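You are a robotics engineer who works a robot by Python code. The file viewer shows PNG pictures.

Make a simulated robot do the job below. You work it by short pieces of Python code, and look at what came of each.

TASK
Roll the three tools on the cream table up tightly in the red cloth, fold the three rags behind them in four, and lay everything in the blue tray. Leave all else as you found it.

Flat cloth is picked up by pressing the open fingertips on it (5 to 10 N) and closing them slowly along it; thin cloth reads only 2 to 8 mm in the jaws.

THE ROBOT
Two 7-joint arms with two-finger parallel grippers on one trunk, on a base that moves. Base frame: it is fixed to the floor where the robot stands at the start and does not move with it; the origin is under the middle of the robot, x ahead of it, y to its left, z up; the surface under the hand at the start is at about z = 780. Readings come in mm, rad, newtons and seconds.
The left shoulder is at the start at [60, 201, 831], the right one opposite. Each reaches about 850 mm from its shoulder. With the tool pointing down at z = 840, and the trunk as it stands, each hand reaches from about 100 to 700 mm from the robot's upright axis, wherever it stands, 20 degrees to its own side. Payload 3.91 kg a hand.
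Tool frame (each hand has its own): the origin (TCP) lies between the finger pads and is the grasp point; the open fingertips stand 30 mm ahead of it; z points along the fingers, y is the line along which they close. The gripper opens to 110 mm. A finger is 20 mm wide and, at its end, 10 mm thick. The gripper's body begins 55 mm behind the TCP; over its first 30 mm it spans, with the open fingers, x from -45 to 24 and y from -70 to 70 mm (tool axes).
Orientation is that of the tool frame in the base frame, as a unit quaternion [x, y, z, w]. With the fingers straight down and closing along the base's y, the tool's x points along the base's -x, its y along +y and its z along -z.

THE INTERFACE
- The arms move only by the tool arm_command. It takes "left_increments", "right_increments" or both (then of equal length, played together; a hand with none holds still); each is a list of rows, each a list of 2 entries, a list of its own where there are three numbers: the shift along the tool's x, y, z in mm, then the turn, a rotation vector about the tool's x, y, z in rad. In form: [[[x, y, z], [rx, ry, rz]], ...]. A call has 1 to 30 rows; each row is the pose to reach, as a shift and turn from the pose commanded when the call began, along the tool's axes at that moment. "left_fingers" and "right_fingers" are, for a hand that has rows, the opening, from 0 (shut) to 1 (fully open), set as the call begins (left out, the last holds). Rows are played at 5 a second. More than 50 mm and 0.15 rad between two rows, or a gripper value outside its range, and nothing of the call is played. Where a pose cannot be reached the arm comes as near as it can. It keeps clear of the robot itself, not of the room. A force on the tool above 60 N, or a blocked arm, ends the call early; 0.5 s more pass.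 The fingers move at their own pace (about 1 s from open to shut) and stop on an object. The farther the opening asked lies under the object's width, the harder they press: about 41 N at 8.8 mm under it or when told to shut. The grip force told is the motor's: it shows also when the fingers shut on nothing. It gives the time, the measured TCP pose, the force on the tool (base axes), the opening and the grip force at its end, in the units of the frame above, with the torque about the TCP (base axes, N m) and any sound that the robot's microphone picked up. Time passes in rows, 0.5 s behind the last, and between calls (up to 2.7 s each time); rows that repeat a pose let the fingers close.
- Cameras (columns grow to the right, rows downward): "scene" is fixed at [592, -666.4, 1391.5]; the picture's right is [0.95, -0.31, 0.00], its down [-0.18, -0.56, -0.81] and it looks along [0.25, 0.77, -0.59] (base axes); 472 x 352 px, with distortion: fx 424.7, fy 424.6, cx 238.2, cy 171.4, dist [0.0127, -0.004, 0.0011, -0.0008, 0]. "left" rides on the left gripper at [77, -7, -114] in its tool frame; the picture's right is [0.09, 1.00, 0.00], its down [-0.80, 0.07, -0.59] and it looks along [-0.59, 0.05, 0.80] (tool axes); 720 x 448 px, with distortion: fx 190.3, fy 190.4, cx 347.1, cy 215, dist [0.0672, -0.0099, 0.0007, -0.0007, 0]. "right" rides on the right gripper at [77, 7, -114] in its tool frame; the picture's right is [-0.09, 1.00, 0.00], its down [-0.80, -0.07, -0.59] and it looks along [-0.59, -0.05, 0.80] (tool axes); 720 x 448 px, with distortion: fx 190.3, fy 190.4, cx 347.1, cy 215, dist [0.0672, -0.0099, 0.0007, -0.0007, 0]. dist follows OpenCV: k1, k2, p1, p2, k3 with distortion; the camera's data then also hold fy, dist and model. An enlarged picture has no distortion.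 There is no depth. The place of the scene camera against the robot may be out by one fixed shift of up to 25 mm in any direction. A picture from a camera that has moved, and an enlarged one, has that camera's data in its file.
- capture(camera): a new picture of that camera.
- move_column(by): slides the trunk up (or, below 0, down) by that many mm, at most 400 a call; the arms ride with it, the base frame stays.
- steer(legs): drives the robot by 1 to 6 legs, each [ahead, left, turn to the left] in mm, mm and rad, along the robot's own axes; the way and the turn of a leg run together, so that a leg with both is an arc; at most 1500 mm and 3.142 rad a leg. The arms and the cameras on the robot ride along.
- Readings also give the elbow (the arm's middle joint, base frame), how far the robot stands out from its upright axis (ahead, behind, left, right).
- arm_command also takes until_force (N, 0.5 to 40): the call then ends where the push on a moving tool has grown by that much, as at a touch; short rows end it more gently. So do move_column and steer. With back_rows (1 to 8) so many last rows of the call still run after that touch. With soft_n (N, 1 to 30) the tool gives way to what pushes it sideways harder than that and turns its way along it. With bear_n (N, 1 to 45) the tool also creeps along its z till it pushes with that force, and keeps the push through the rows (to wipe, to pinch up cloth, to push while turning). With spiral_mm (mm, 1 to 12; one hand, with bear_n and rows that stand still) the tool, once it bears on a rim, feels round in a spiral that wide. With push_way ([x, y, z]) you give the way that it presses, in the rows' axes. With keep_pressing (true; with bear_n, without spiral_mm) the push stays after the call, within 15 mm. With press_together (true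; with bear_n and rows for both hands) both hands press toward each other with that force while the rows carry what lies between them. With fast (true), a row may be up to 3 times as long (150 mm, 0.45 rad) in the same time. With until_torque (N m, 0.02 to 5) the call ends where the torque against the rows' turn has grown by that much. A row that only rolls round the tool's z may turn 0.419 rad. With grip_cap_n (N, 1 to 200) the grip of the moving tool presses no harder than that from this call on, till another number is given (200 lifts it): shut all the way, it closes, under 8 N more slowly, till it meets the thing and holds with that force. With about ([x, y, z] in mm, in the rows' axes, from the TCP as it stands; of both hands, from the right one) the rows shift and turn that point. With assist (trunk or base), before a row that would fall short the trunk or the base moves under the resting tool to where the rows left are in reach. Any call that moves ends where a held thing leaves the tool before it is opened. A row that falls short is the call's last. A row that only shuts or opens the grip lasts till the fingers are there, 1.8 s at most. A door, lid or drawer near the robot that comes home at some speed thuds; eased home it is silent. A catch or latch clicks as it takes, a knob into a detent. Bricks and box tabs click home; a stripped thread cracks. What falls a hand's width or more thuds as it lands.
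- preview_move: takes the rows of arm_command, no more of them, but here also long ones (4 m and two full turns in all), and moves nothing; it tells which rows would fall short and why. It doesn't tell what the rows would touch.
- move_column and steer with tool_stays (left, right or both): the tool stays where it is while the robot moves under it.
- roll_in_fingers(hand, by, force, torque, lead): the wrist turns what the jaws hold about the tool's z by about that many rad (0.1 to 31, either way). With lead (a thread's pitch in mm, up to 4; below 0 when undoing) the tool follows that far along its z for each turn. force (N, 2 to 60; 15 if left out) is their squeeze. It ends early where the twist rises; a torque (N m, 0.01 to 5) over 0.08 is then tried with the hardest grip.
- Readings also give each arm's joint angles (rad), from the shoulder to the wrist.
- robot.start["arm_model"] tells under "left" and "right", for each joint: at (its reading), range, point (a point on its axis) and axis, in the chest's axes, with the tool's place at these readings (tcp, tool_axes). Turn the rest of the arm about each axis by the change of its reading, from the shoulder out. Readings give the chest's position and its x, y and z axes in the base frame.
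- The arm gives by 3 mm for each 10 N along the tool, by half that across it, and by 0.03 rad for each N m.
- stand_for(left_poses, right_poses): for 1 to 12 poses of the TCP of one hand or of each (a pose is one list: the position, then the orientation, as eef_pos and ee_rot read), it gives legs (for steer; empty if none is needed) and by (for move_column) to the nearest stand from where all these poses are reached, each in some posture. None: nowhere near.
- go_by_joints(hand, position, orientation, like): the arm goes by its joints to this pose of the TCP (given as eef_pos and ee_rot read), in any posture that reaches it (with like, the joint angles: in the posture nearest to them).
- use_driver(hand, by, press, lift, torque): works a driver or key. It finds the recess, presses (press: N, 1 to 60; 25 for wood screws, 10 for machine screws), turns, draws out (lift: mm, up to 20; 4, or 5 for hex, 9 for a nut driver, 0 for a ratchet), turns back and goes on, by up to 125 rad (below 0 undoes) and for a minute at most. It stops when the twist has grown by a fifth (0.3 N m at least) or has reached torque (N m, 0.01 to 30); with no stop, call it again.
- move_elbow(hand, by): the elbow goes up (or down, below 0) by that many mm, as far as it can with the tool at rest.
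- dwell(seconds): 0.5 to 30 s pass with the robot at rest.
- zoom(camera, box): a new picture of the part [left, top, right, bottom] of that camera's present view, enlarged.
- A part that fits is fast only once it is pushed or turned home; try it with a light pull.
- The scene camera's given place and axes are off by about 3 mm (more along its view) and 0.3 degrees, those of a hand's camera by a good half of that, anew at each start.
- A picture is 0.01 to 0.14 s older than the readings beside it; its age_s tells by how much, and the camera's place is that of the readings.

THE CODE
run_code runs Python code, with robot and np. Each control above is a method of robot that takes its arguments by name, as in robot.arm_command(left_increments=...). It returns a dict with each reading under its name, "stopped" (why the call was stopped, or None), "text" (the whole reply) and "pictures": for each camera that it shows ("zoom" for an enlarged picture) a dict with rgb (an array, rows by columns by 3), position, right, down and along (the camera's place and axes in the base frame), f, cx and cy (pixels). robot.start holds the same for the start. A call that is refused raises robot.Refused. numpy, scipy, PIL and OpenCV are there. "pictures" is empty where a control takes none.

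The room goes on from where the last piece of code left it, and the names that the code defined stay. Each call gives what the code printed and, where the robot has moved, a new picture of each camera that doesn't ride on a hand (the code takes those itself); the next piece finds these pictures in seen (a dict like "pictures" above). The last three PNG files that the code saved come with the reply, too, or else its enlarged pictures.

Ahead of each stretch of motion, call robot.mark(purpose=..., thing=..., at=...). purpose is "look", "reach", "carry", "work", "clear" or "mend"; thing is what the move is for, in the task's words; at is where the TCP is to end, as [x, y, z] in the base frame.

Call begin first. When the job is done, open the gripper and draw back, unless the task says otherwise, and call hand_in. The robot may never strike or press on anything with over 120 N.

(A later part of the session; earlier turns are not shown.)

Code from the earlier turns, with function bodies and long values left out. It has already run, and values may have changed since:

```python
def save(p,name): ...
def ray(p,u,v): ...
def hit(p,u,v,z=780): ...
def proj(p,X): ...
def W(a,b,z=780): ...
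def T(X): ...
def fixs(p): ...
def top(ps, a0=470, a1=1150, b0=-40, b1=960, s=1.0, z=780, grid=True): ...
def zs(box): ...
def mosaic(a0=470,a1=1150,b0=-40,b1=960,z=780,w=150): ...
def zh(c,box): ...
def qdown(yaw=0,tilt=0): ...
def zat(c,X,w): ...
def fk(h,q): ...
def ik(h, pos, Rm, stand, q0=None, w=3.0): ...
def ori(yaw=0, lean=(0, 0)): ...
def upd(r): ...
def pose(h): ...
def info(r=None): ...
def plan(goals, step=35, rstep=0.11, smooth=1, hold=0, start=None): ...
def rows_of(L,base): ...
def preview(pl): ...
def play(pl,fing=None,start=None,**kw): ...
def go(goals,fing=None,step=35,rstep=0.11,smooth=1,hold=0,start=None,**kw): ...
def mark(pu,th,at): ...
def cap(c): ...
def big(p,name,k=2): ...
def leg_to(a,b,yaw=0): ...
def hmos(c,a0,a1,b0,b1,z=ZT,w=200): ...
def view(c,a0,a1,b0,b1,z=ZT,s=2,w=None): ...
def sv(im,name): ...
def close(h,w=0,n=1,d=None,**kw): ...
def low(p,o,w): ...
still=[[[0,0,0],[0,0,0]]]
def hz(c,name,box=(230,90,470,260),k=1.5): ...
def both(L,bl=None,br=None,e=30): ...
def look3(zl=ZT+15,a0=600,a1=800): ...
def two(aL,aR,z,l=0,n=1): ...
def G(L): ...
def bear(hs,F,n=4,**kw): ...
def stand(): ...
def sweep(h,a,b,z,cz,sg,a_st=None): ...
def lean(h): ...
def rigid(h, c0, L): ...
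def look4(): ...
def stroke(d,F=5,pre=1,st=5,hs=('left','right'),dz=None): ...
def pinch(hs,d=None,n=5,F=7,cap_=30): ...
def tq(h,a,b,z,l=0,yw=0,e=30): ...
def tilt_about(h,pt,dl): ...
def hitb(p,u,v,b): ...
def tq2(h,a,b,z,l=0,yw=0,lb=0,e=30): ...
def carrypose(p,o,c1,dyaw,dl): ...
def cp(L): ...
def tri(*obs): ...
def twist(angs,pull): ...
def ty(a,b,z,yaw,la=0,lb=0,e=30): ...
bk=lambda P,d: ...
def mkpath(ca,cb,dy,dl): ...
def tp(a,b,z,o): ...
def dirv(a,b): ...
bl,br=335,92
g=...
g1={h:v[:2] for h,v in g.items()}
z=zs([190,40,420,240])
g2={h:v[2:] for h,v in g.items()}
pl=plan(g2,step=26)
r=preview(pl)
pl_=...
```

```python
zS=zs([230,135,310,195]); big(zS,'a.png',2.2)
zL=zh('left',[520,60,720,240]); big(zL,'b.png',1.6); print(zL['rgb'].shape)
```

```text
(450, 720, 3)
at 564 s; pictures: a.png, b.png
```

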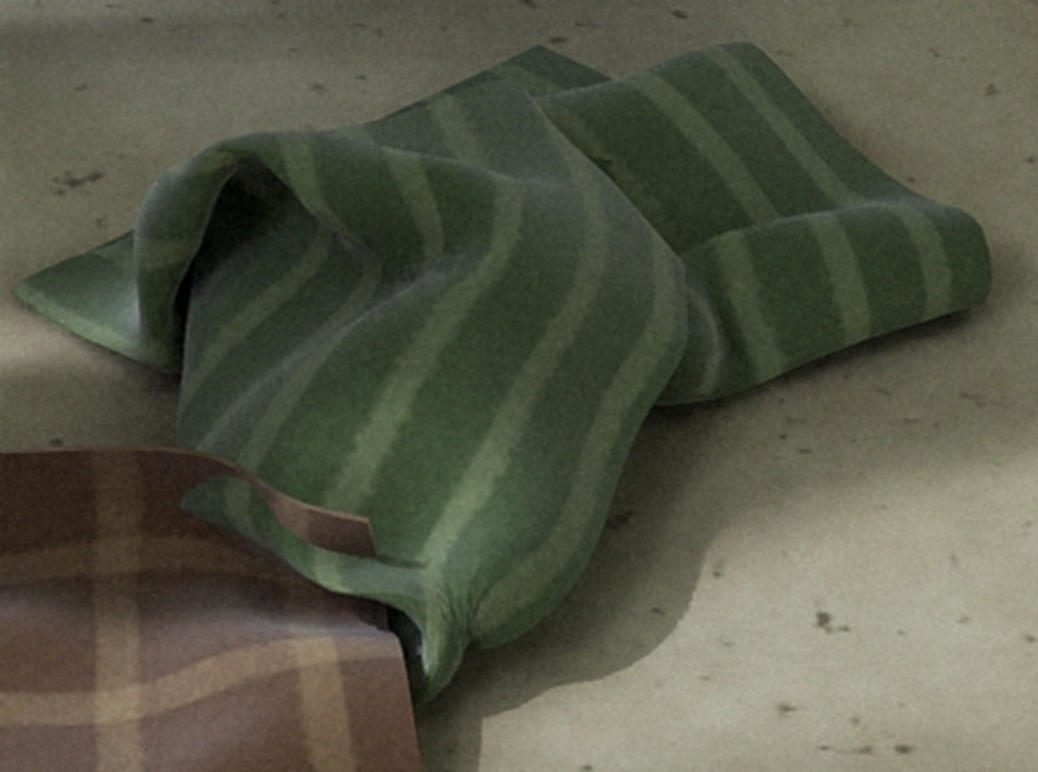

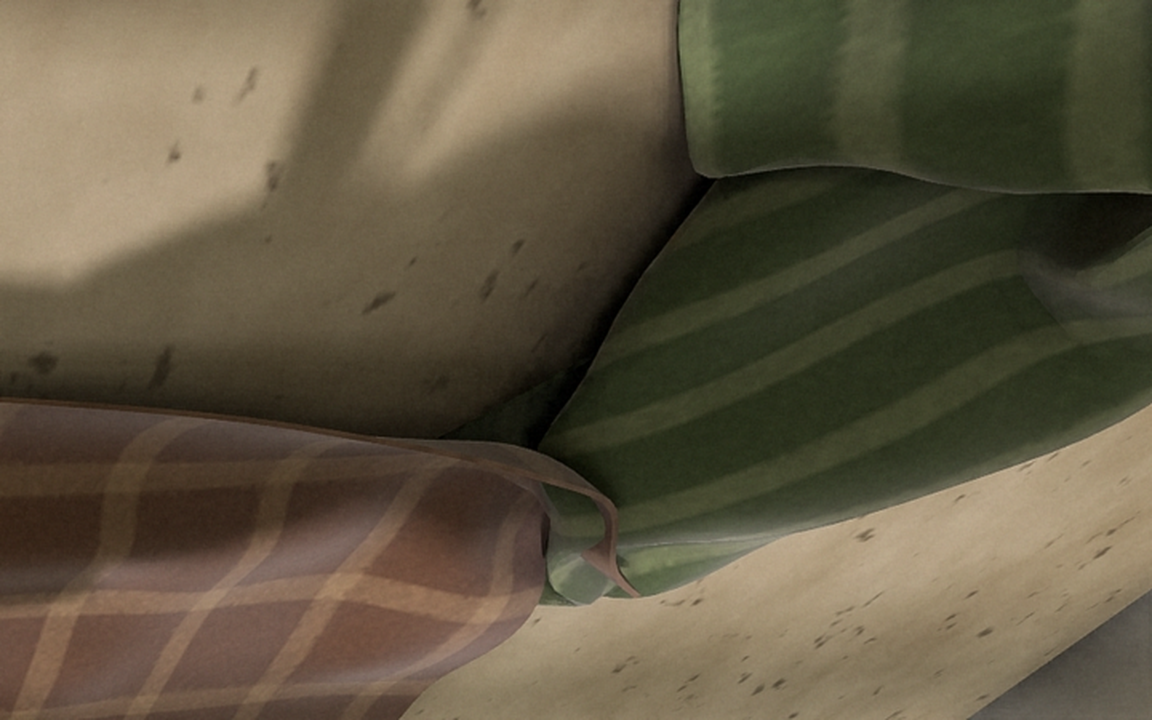

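```python
print(tri((zS,370/2.2,520/2.2),(zL,637/1.6,597/1.6)))
print(T(hit(zS,15/2.2,290/2.2)),T(hit(zS,180/2.2,420/2.2)),T(hit(zS,660/2.2,405/2.2)),T(hit(zS,985/2.2,300/2.2)))
print(T(hit(zL,710/1.6,178/1.6)),T(hit(zL,540/1.6,440/1.6)))
g={'right':[tq('right',556,92,40,0.15),tq('right',680,220,110,0.1),tq('right',808,366,85,0.0,-0.25)]}
pl=plan(g,step=35); r=preview(pl)
```

```text
(array([795.4, 322.1,  30.2]), array([1.2, 1.2]))
[730.74503409 441.17920277 780.        ] [763.12440645 396.6642024  780.        ] [855.89899359 401.649415   780.        ] [923.34562501 437.64693302 780.        ]
[770.09446941 403.82072112 780.        ] [778.89305599 347.74079895 780.        ]
preview: every row is in reach
at 564 s; pictures: scene
```

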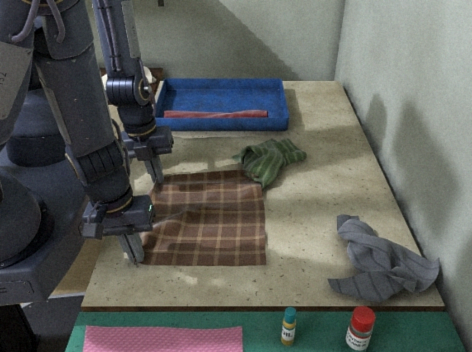

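```python
mark('mend','green rag: pull it off the brown rag',tq('right',812,378,6)[0])
go({'right':[tq('right',561,92,8,0.15,),tq('right',558,92,12,0.15),tq('right',556,95,45,0.15)]},fing={'right':26},step=14,smooth=0)
pl=plan({'right':[tq('right',680,225,105,0.1),tq('right',790,355,95,0.0),tq('right',812,378,60,0.0)]},step=38); r=preview(pl)
if 'every row' in r['text']:
    play(pl,fing={'right':72}); info()
    im=view('scene',490,970,20,520,s=2,w=70); sv(im,'a.png')
    pr_=cap('right'); big(pr_,'b.png',1.4)
```

```text
["right joints allow a turn about the tool's z of: [5.411, -3.316]", 'stops so far: 1']
preview: every row is in reach
["right joints allow a turn about the tool's z of: [4.014, -2.443]", 'stops so far: 1']
t=569.5 stop=None
 left: [557.8 334.3 815.4] z[ 0.15  0.   -0.99] x[0. 1. 0.] F[-0.1  0.2 -0.1] w=2.5 g=23.8 q=[-0.57  0.72 -0.18  2.42 -1.55  0.25  0.26]
 right: [812.  377.6 871.3] z[ 0.  0. -1.] x[ 0. -1. -0.] F[2.1 4.5 2.1] w=72.5 g=0.1 q=[-0.44  1.28  0.29  0.91 -0.61  1.24 -0.62]
at 569 s; pictures: scene, a.png, b.png
```

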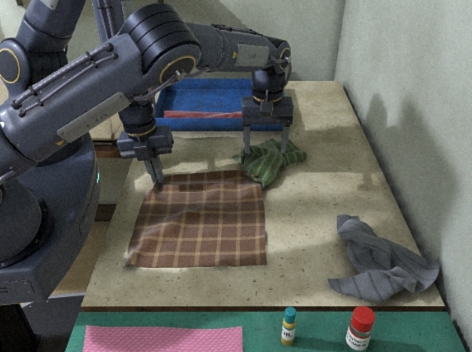

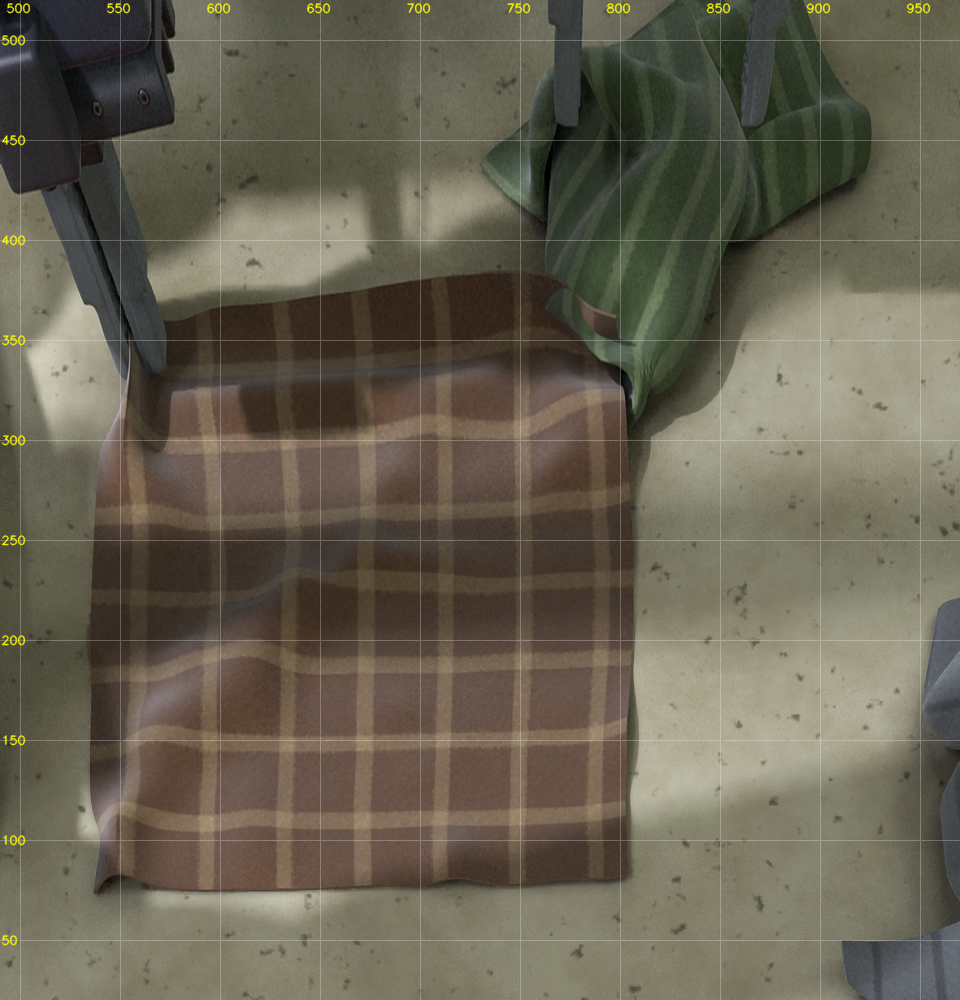

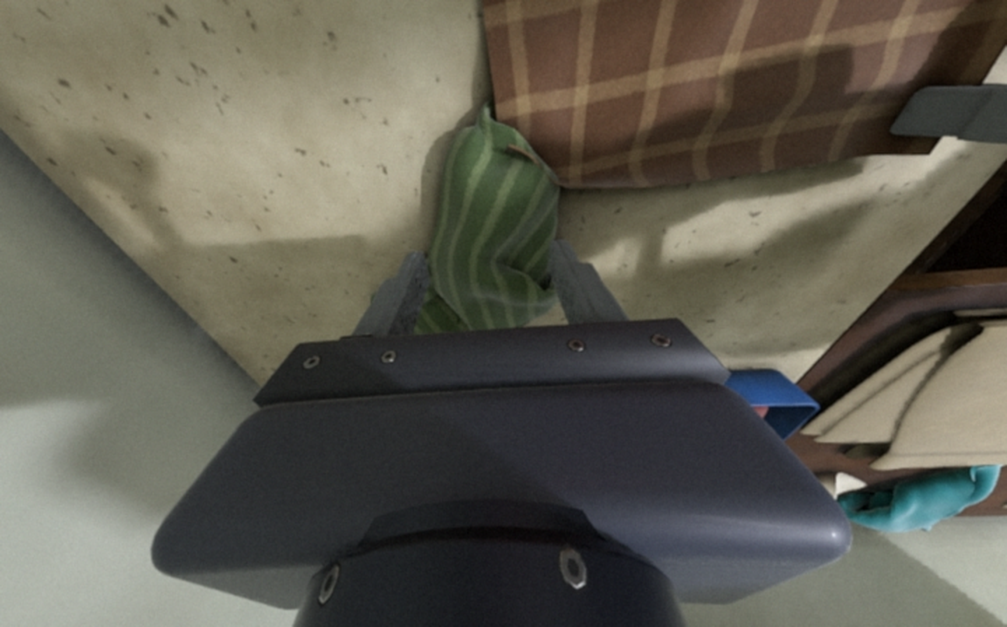

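```python
go({'right':[tq('right',810,376,5,0.0)]},step=22)
close('right',0,n=6,grip_cap_n=14); info()
zS=zs([225,125,315,192]); big(zS,'a.png',2)
pr_=cap('right'); big(pr_,'b.png',1.4)
```

```text
["right joints allow a turn about the tool's z of: [4.014, -2.443]", 'stops so far: 1']
t=577.0 stop=None
 left: [558.9 334.3 815.8] z[ 0.16  0.   -0.99] x[0. 1. 0.] F[ 2.9  0.4 -0.1] w=2.5 g=24.5 q=[-0.57  0.72 -0.18  2.42 -1.56  0.25  0.27]
 right: [809.  375.5 815. ] z[-0.01 -0.   -1.  ] x[-0. -1.  0.] F[-1.4  4.1  5. ] w=6.5 g=15.4 q=[-0.41  1.36  0.26  0.92 -0.62  1.14 -0.61]
at 577 s; pictures: scene, a.png, b.png
```

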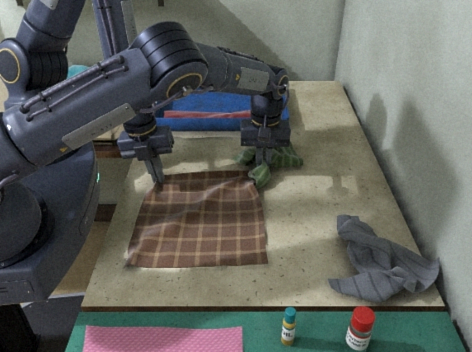

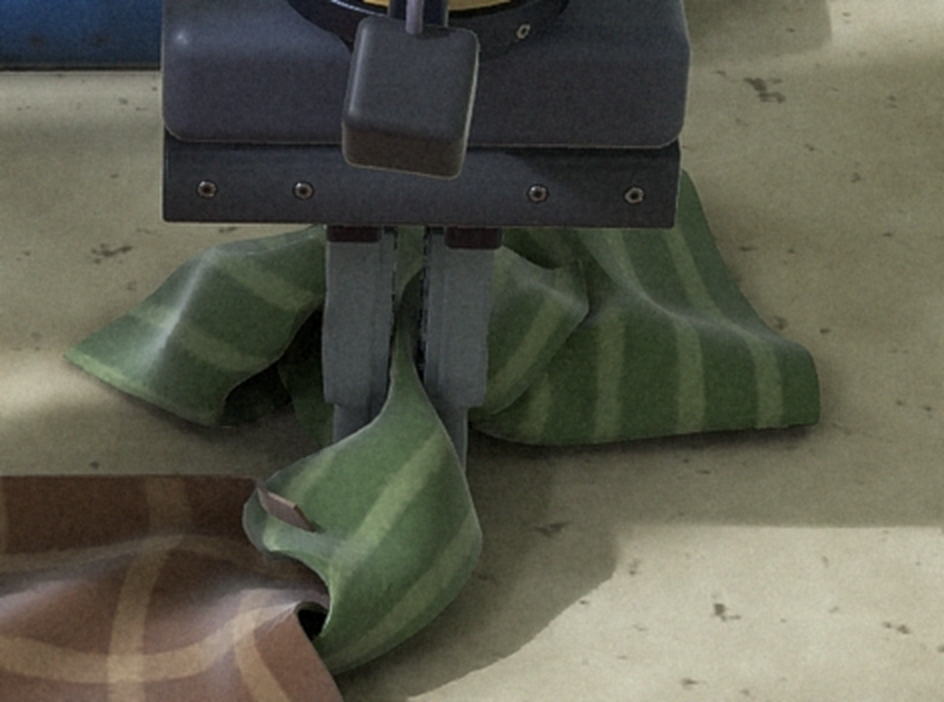

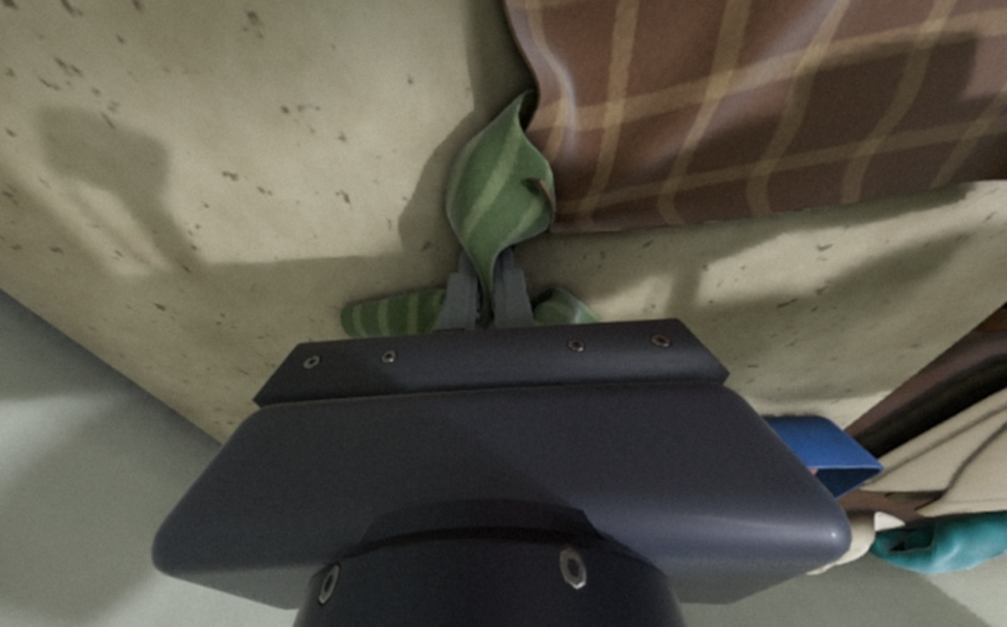

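```python
pl=plan({'right':[tq('right',835,376,10,0.04),tq('right',875,372,12,0.1)]},step=8,smooth=0); r=preview(pl)
if 'every row' in r['text']:
    play(pl,until_force=14); info()
    zS=zs([225,125,325,200]); big(zS,'a.png',2)
    pr_=cap('right'); big(pr_,'b.png',1.4)
```

```text
preview: every row is in reach
STOPPED stopped in row 5 (right hand): the force on the tool changed by as much as was asked; the commanded pose now lies on the row's line, as far along as the tool got
["right joints allow a turn about the tool's z of: [4.014, -2.443]", 'stops so far: 1', "stopped in row 5 (right hand): the force on the tool changed by as much as was asked; the commanded pose now lies on the row's line, as far along as the tool got"]
t=578.8 stop=stopped in row 5 (right hand): the force on the tool changed by as much as was asked; the commanded pose now lies on the row's line, as far along as the tool got
 left: [567.2 333.6 818.5] z[ 0.18  0.   -0.98] x[0. 1. 0.] F[ 7.1  0.7 -0.2] w=2.7 g=24.2 q=[-0.58  0.71 -0.19  2.41 -1.6   0.25  0.3 ]
 right: [822.1 376.8 816.4] z[ 0.01 -0.   -1.  ] x[ 0. -1.  0.] F[-6.3 -0.3  1.2] w=4.8 g=14.8 q=[-0.42  1.38  0.25  0.86 -0.62  1.17 -0.64]
at 579 s; pictures: scene, a.png, b.png
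```

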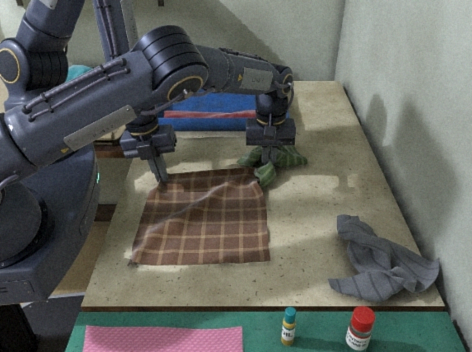

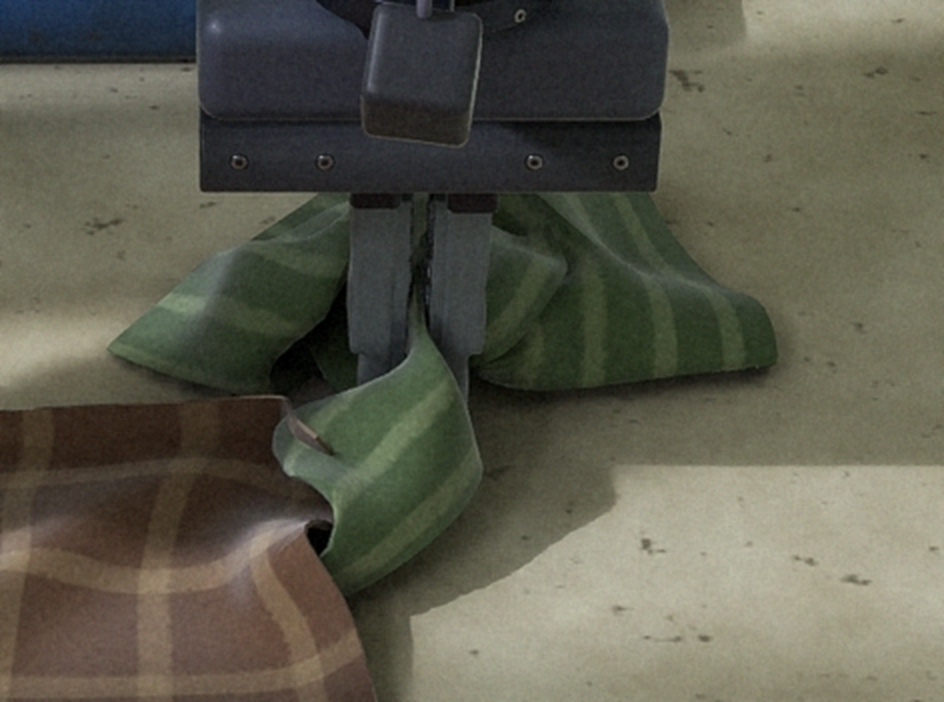

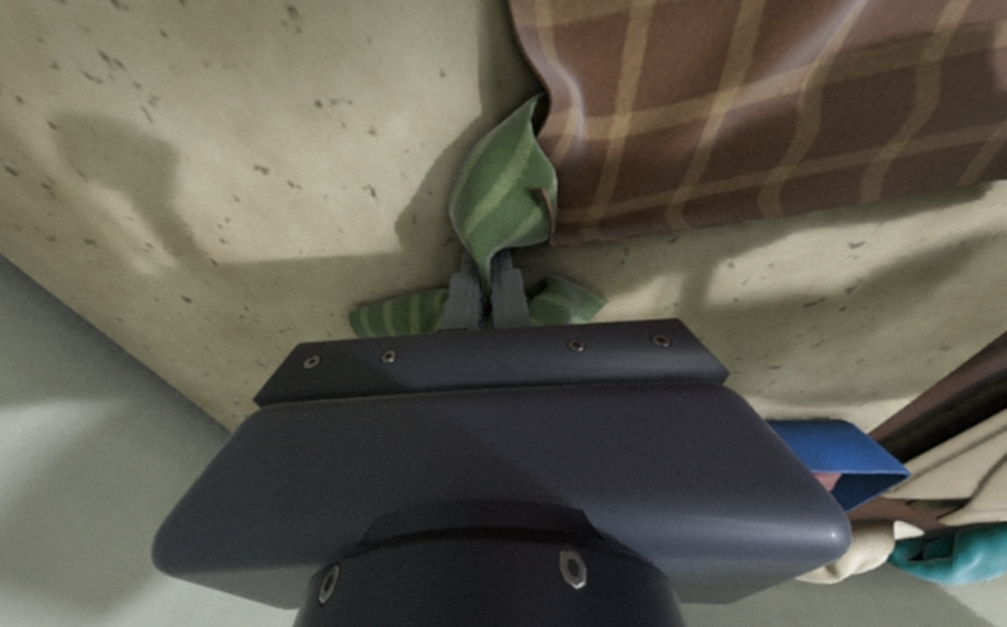

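```python
close(['left','right'],0,n=2,grip_cap_n=200); info()
pl=plan({'right':[tq('right',890,376,12,0.1)]},step=7,smooth=0); r=preview(pl)
if 'every row' in r['text']:
    play(pl,until_force=24); info()
    zS=zs([225,125,325,200]); big(zS,'a.png',2)
    pr_=cap('right'); big(pr_,'b.png',1.4)
```

```text
t=579.7 stop=None
 left: [567.3 333.9 818.4] z[ 0.18  0.   -0.98] x[0.01 1.   0.01] F[7.  0.7 0. ] w=2.5 g=40.9 q=[-0.57  0.71 -0.19  2.41 -1.6   0.25  0.3 ]
 right: [821.8 377.  816.5] z[ 0.01 -0.01 -1.  ] x[-0.01 -1.    0.01] F[-6.5 -0.5  1.2] w=4.2 g=40.9 q=[-0.42  1.38  0.25  0.85 -0.62  1.17 -0.64]
preview: every row is in reach
STOPPED stopped in row 6 (right hand): the force on the tool changed by as much as was asked; the commanded pose now lies on the row's line, as far along as the tool got
["right joints allow a turn about the tool's z of: [4.014, -2.443]", 'stops so far: 1', "stopped in row 6 (right hand): the force on the tool changed by as much as was asked; the commanded pose now lies on the row's line, as far along as the tool got"]
t=581.9 stop=stopped in row 6 (right hand): the force on the tool changed by as much as was asked; the commanded pose now lies on the row's line, as far along as the tool got
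 left: [582.  334.9 823.8] z[ 0.23  0.01 -0.97] x[0.01 1.   0.01] F[10.   0.9 -0.1] w=2.5 g=41.1 q=[-0.58  0.7  -0.2   2.4  -1.66  0.27  0.34]
 right: [839.8 378.7 816.5] z[ 0.01 -0.01 -1.  ] x[ 0.   -1.    0.01] F[-9.9 -1.3  1.4] w=4.2 g=41.0 q=[-0.42  1.44  0.25  0.74 -0.61  1.22 -0.69]
at 582 s; pictures: scene, a.png, b.png
```

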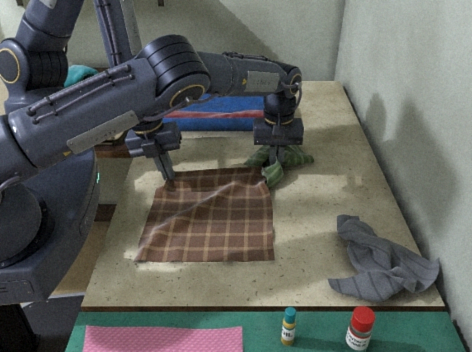

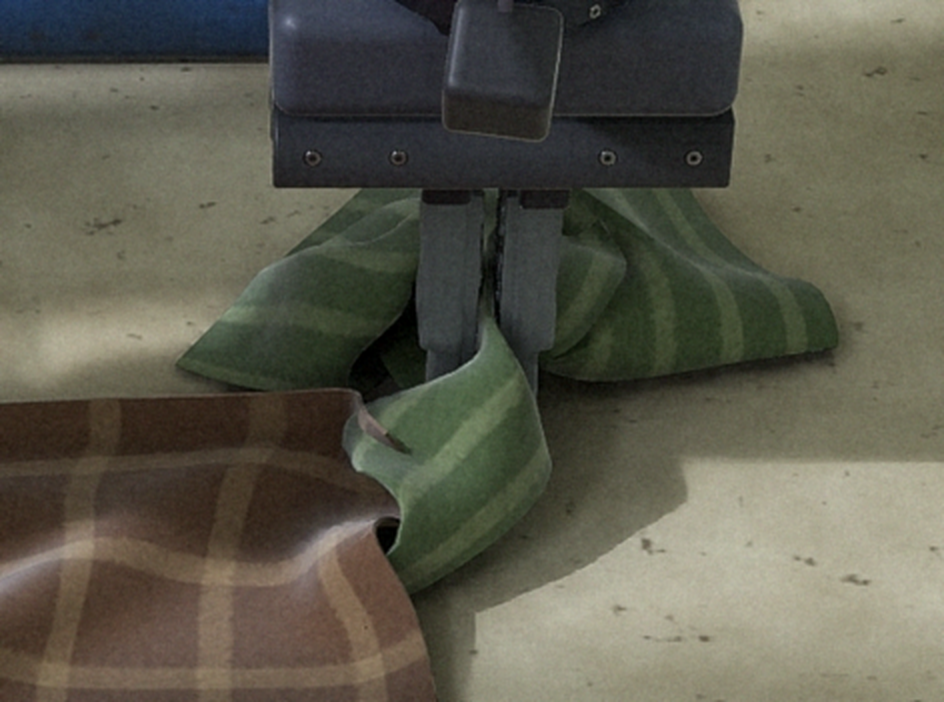

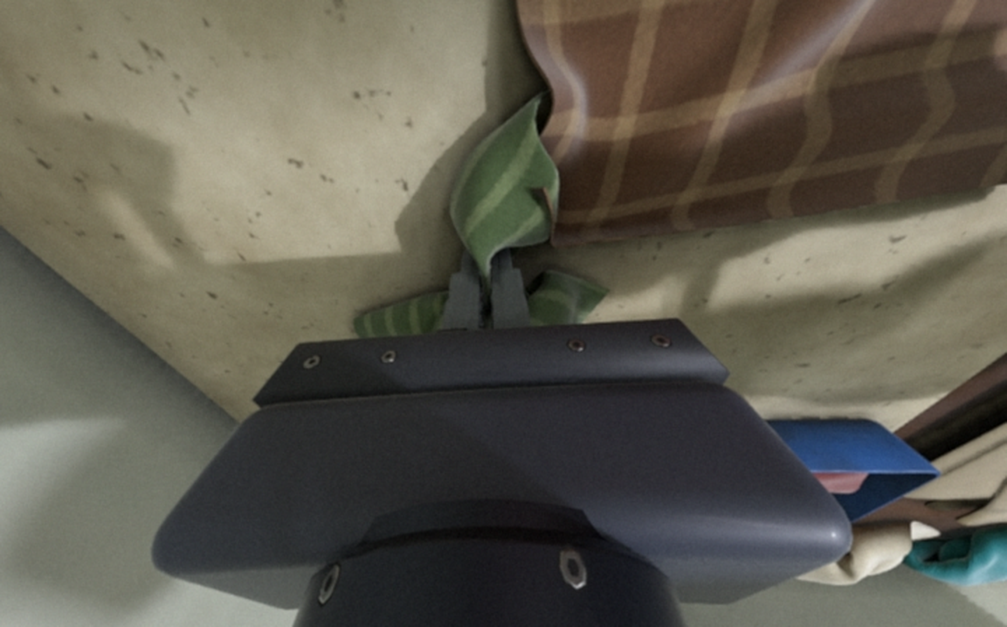

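```python
zS=zs([255,160,285,190]); big(zS,'a.png',2)
zR=zh('right',[320,50,440,190]); big(zR,'b.png',1.6)
pl_=cap('left'); uv=proj(pl_,W(805,345,800)); print(uv)
zL=zh('left',[uv[0]-55,uv[1]-35,uv[0]+55,uv[1]+45]); big(zL,'c.png',1.6)
```

```text
[559.55832988 169.56929868]
at 582 s; pictures: a.png, b.png, c.png
```

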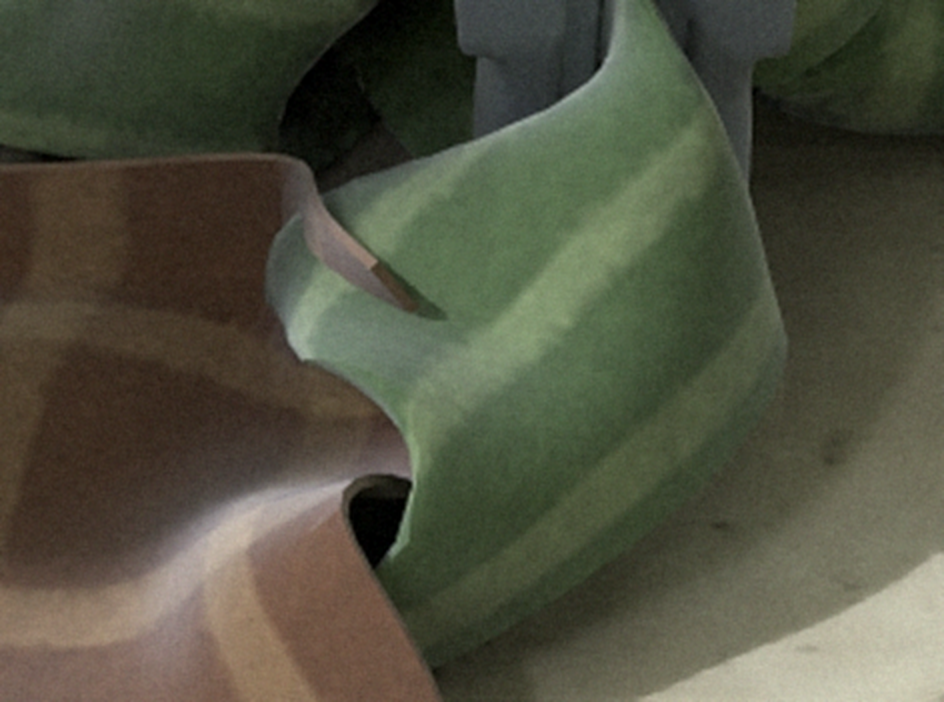

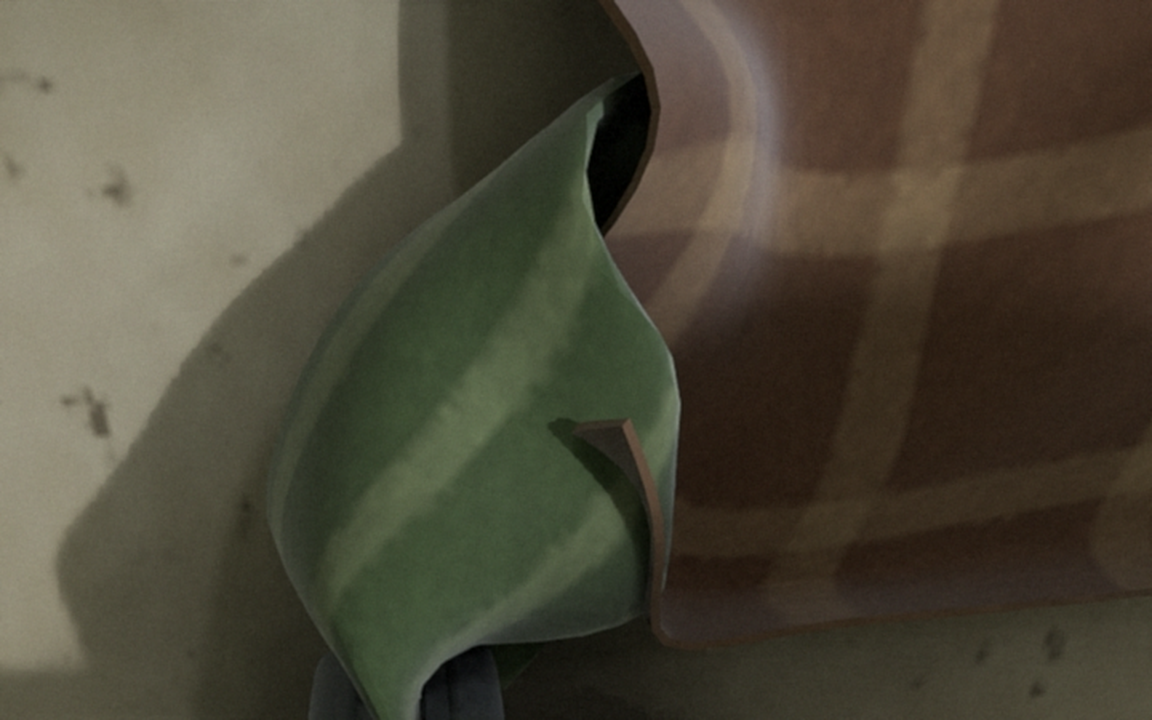

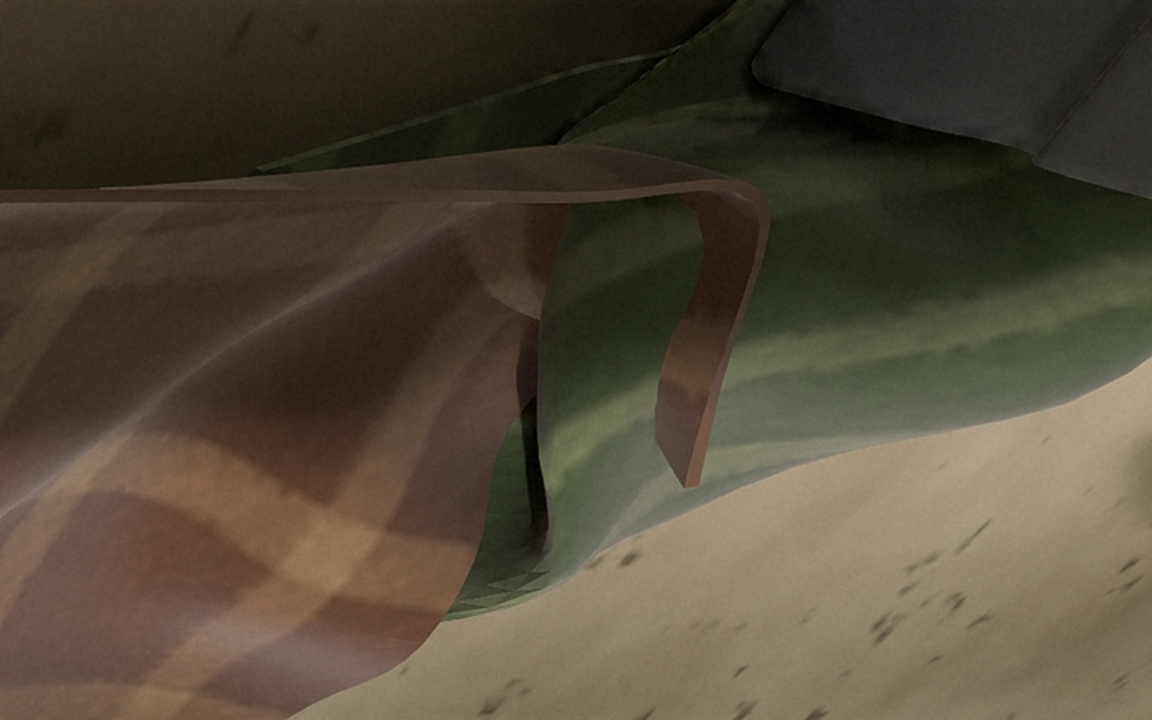

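```python
mark('mend','brown and green rag: regrip to unhook them',tq('right',800,100,45)[0])
go({'left':[tq('left',588,335,9,0.2),tq('left',588,335,11,0.2),tq('left',586,336,45,0.2)],'right':[tq('right',832,378,7,0.0),tq('right',830,378,12,0.0),tq('right',830,376,70,0.0)]},fing={'left':26,'right':40},step=16,smooth=0)
pl=plan({'left':[tq('left',630,360,90,0.15),tq('left',740,385,100,0.05),tq('left',825,385,65,0.0)],'right':[tq('right',825,280,100,0.0),tq('right',810,160,90,0.0),tq('right',802,103,45,0.0)]},step=36); r=preview(pl)
if 'every row' in r['text']:
    play(pl,fing={'left':64,'right':46}); info()
    im=view('scene',490,970,20,520,s=2,w=70); sv(im,'a.png')
    im=view('left',730,930,280,480,s=4); sv(im,'b.png')
    im=view('right',740,860,40,160,s=6); sv(im,'c.png')
```

```text
["left joints allow a turn about the tool's z of: [2.967, -5.411]", "right joints allow a turn about the tool's z of: [4.014, -2.443]", 'stops so far: 1']
preview: every row is in reach
["left joints allow a turn about the tool's z of: [2.094, -5.061]", "right joints allow a turn about the tool's z of: [5.061, -2.443]", 'stops so far: 1']
t=587.6 stop=None
 left: [825.4 384.3 874.8] z[-0.   -0.01 -1.  ] x[ 0.01  1.   -0.01] F[0.2 0.1 0. ] w=64.5 g=0.0 q=[-0.05  0.94  0.22  1.3  -0.6   1.07 -1.16]
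 right: [803.1 102.5 855.3] z[ 0. -0. -1.] x[ 0.01 -1.    0.  ] F[ 0.1  0.  -0.3] w=46.2 g=0.1 q=[ 0.05  0.81  0.22  1.6  -0.67  0.9  -0.88]
at 588 s; pictures: scene, a.png, b.png, c.png
```

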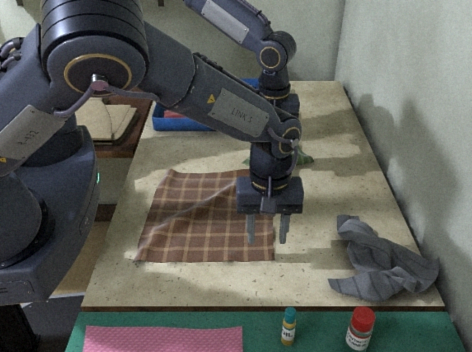

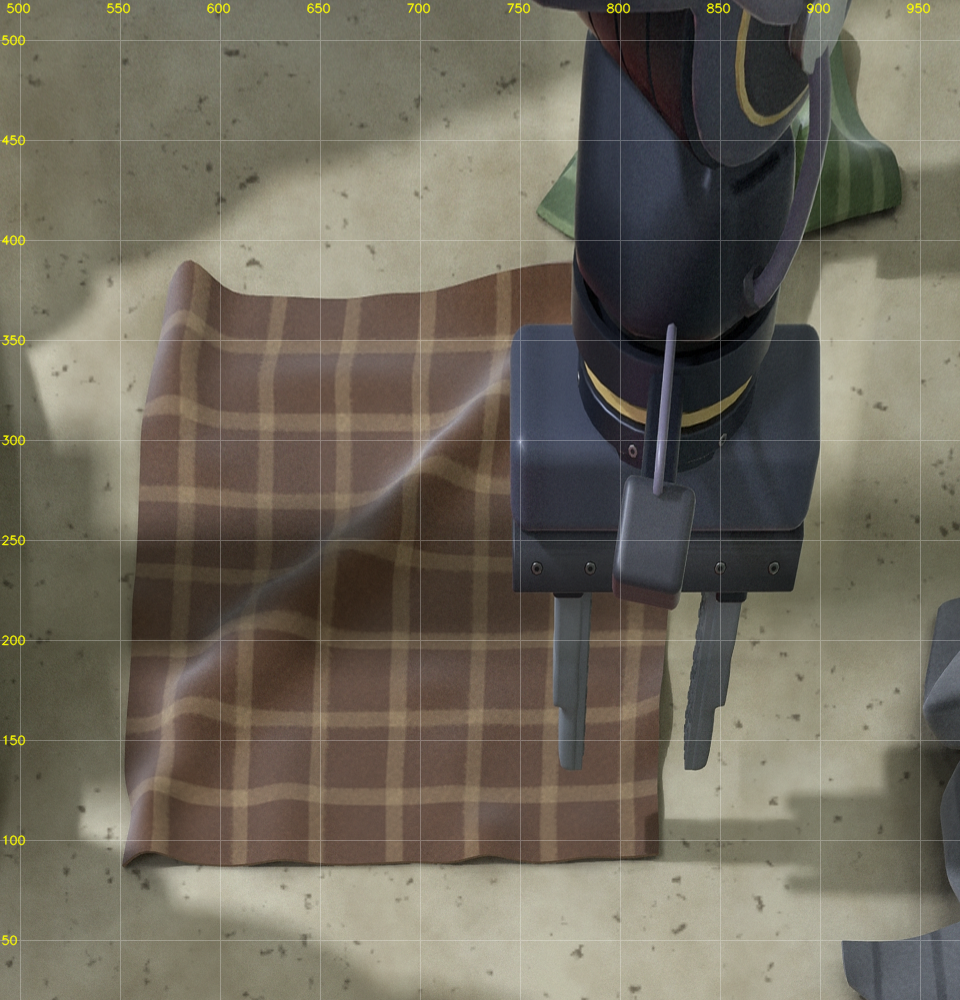

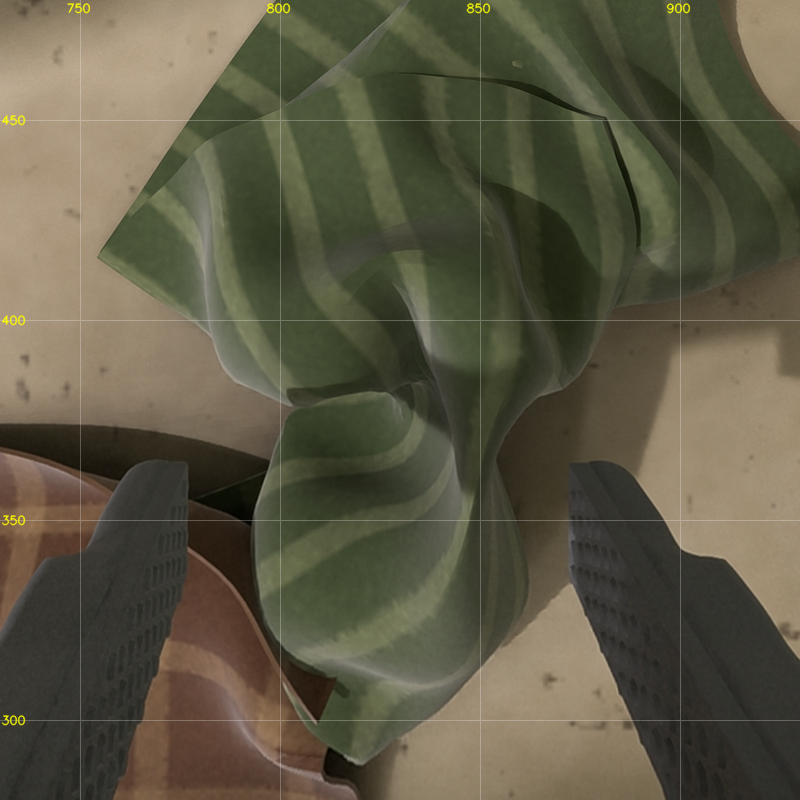

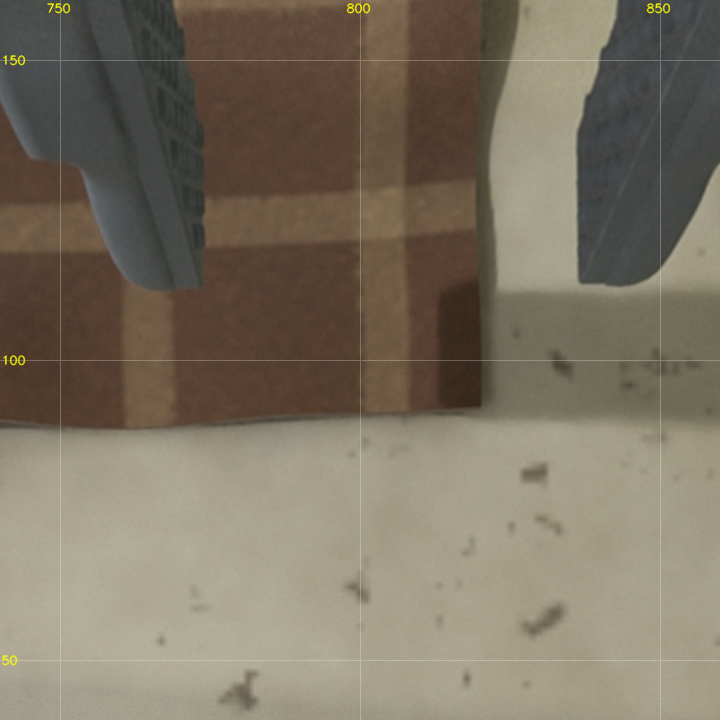

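```python
go({'left':[tq('left',829,378,5,0.0)],'right':[tq('right',803,107,4,0.0)]},step=20)
bear(['right'],7,n=4)
r=upd(robot.arm_command(right_increments=still*2,right_fingers=30/110,bear_n=7))
pinch(['right'],n=5,cap_=200); close('left',0,n=5); info()
pl_=cap('left'); big(pl_,'b.png',1.4)
z=zh('right',[250,100,450,250]); big(z,'c.png',1.3)
```

```text
["left joints allow a turn about the tool's z of: [2.094, -5.061]", "right joints allow a turn about the tool's z of: [5.061, -2.443]", 'stops so far: 1']
t=604.1 stop=None
 left: [828.3 378.3 815.5] z[-0.  0. -1.] x[-0.  1.  0.] F[0.3 0.5 2. ] w=5.0 g=40.7 q=[-0.05  1.06  0.18  1.29 -0.64  0.96 -1.13]
 right: [802.8 107.3 811.6] z[-0.01  0.   -1.  ] x[-0.01 -1.   -0.  ] F[-0.2  0.7  6.9] w=3.1 g=7.2 q=[ 0.05  0.91  0.19  1.59 -0.7   0.82 -0.85]
at 604 s; pictures: scene, b.png, c.png
```

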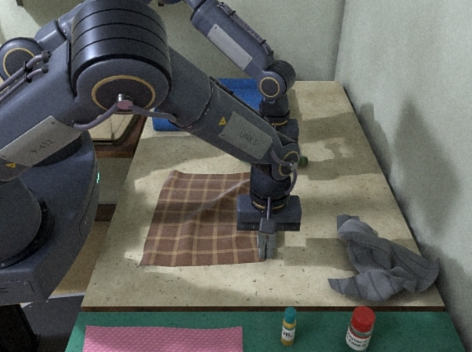

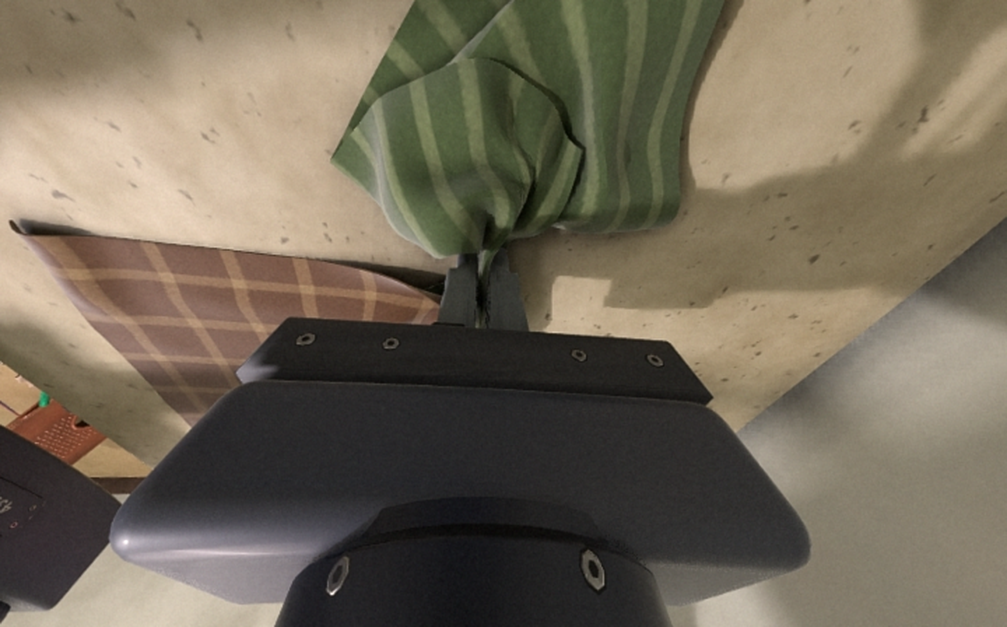

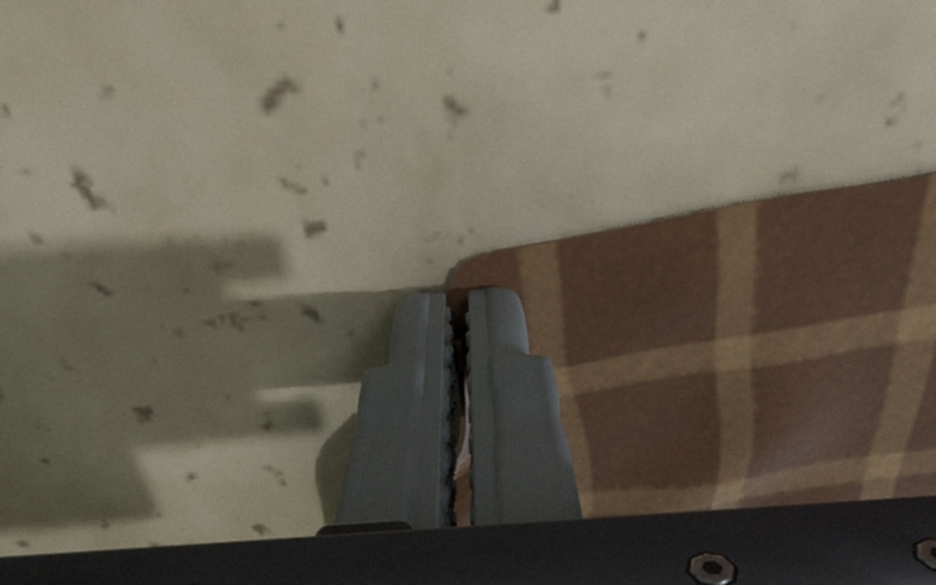

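```python
close('right',0,n=3,d=np.array([0,0,5.]),grip_cap_n=200); info()
pl=plan({'left':[tq('left',829,400,10,0.0),tq('left',829,490,12,0.0)]},step=8,smooth=0); r=preview(pl)
if 'every row' in r['text']:
    play(pl,until_force=26); info()
    pl_=cap('left'); big(pl_,'b.png',1.4)
    zS=zs([215,110,335,200]); big(zS,'a.png',2)
```

```text
t=605.2 stop=None
 left: [828.4 378.2 815.5] z[-0.  0. -1.] x[-0.  1.  0.] F[0.2 0.7 2. ] w=5.0 g=41.1 q=[-0.05  1.06  0.18  1.29 -0.64  0.96 -1.13]
 right: [802.7 107.1 813.5] z[-0.01  0.01 -1.  ] x[-0.01 -1.   -0.01] F[-0.1 -0.1 -0.2] w=3.1 g=6.5 q=[ 0.05  0.9   0.19  1.59 -0.7   0.82 -0.85]
preview: every row is in reach
["left joints allow a turn about the tool's z of: [1.745, -5.236]", 'stops so far: 1']
t=610.1 stop=None
 left: [828.9 479.4 821.2] z[ 0.   -0.03 -1.  ] x[ 0.01  1.   -0.03] F[ -1.6 -21.1  -0.8] w=5.0 g=40.7 q=[ 0.15  0.99  0.2   1.27 -0.61  0.97 -1.36]
 right: [803.4 117.7 814.5] z[ 0.    0.03 -1.  ] x[ 0.   -1.   -0.03] F[ 1.6 20.6  0.6] w=1.5 g=40.9 q=[ 0.05  0.91  0.2   1.59 -0.69  0.81 -0.85]
at 610 s; pictures: scene, b.png, a.png
```

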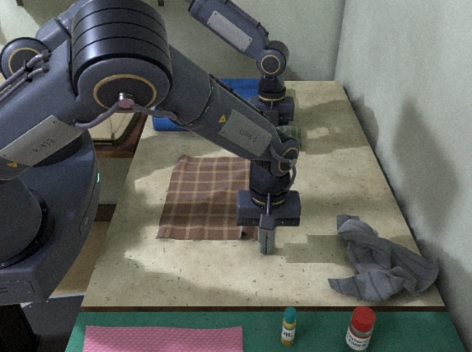

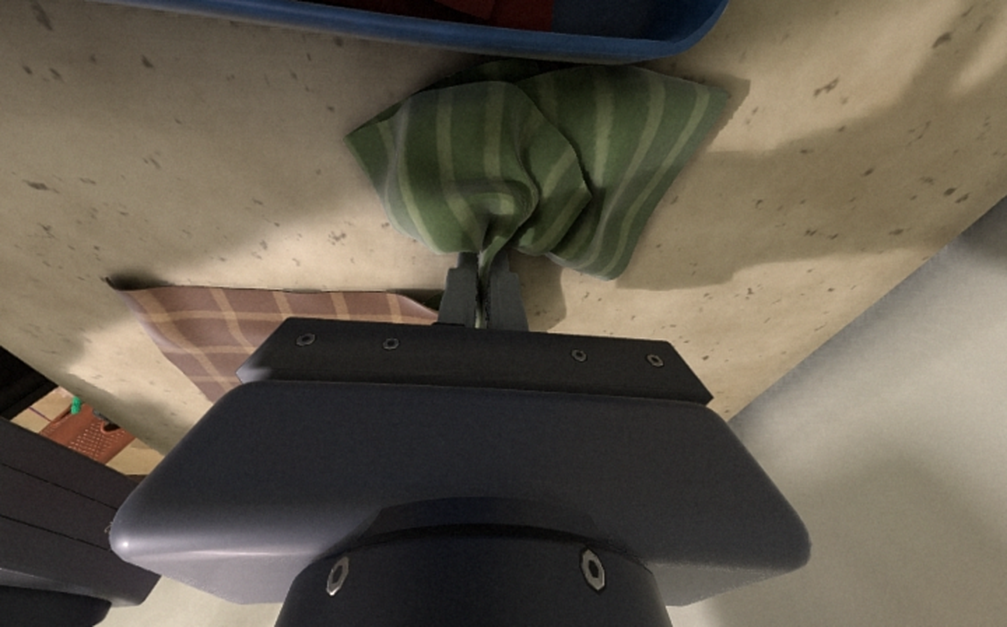

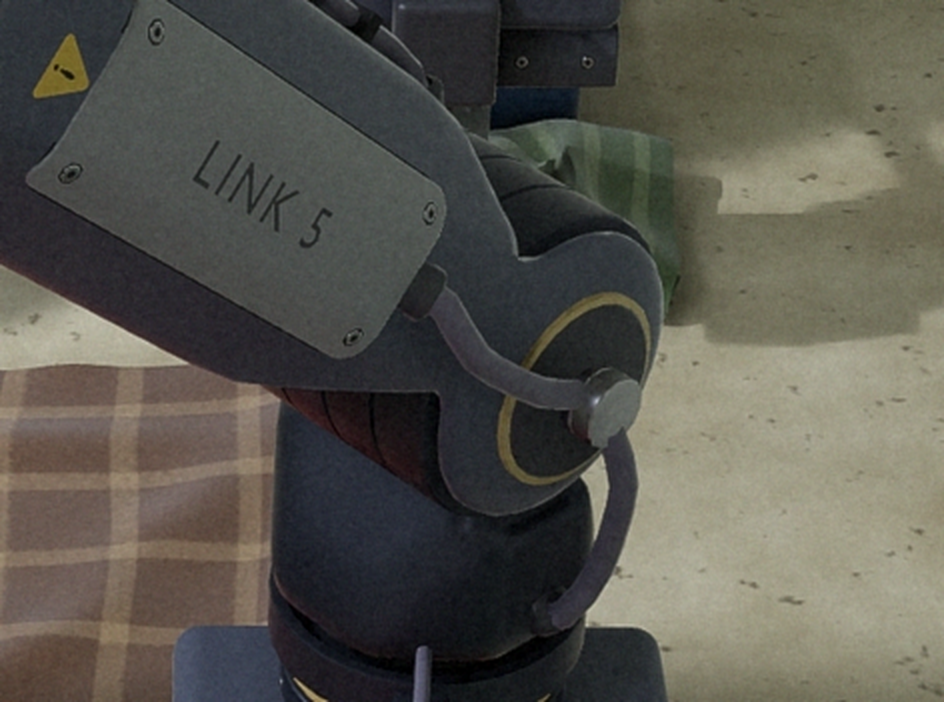

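```python
im=view('scene',490,970,20,520,s=2,w=70); sv(im,'a.png')
pr_=cap('right'); big(pr_,'b.png',1.4)
z=zh('right',[250,100,450,250]); big(z,'c.png',1.3)
```

```text
at 610 s; pictures: a.png, b.png, c.png
```

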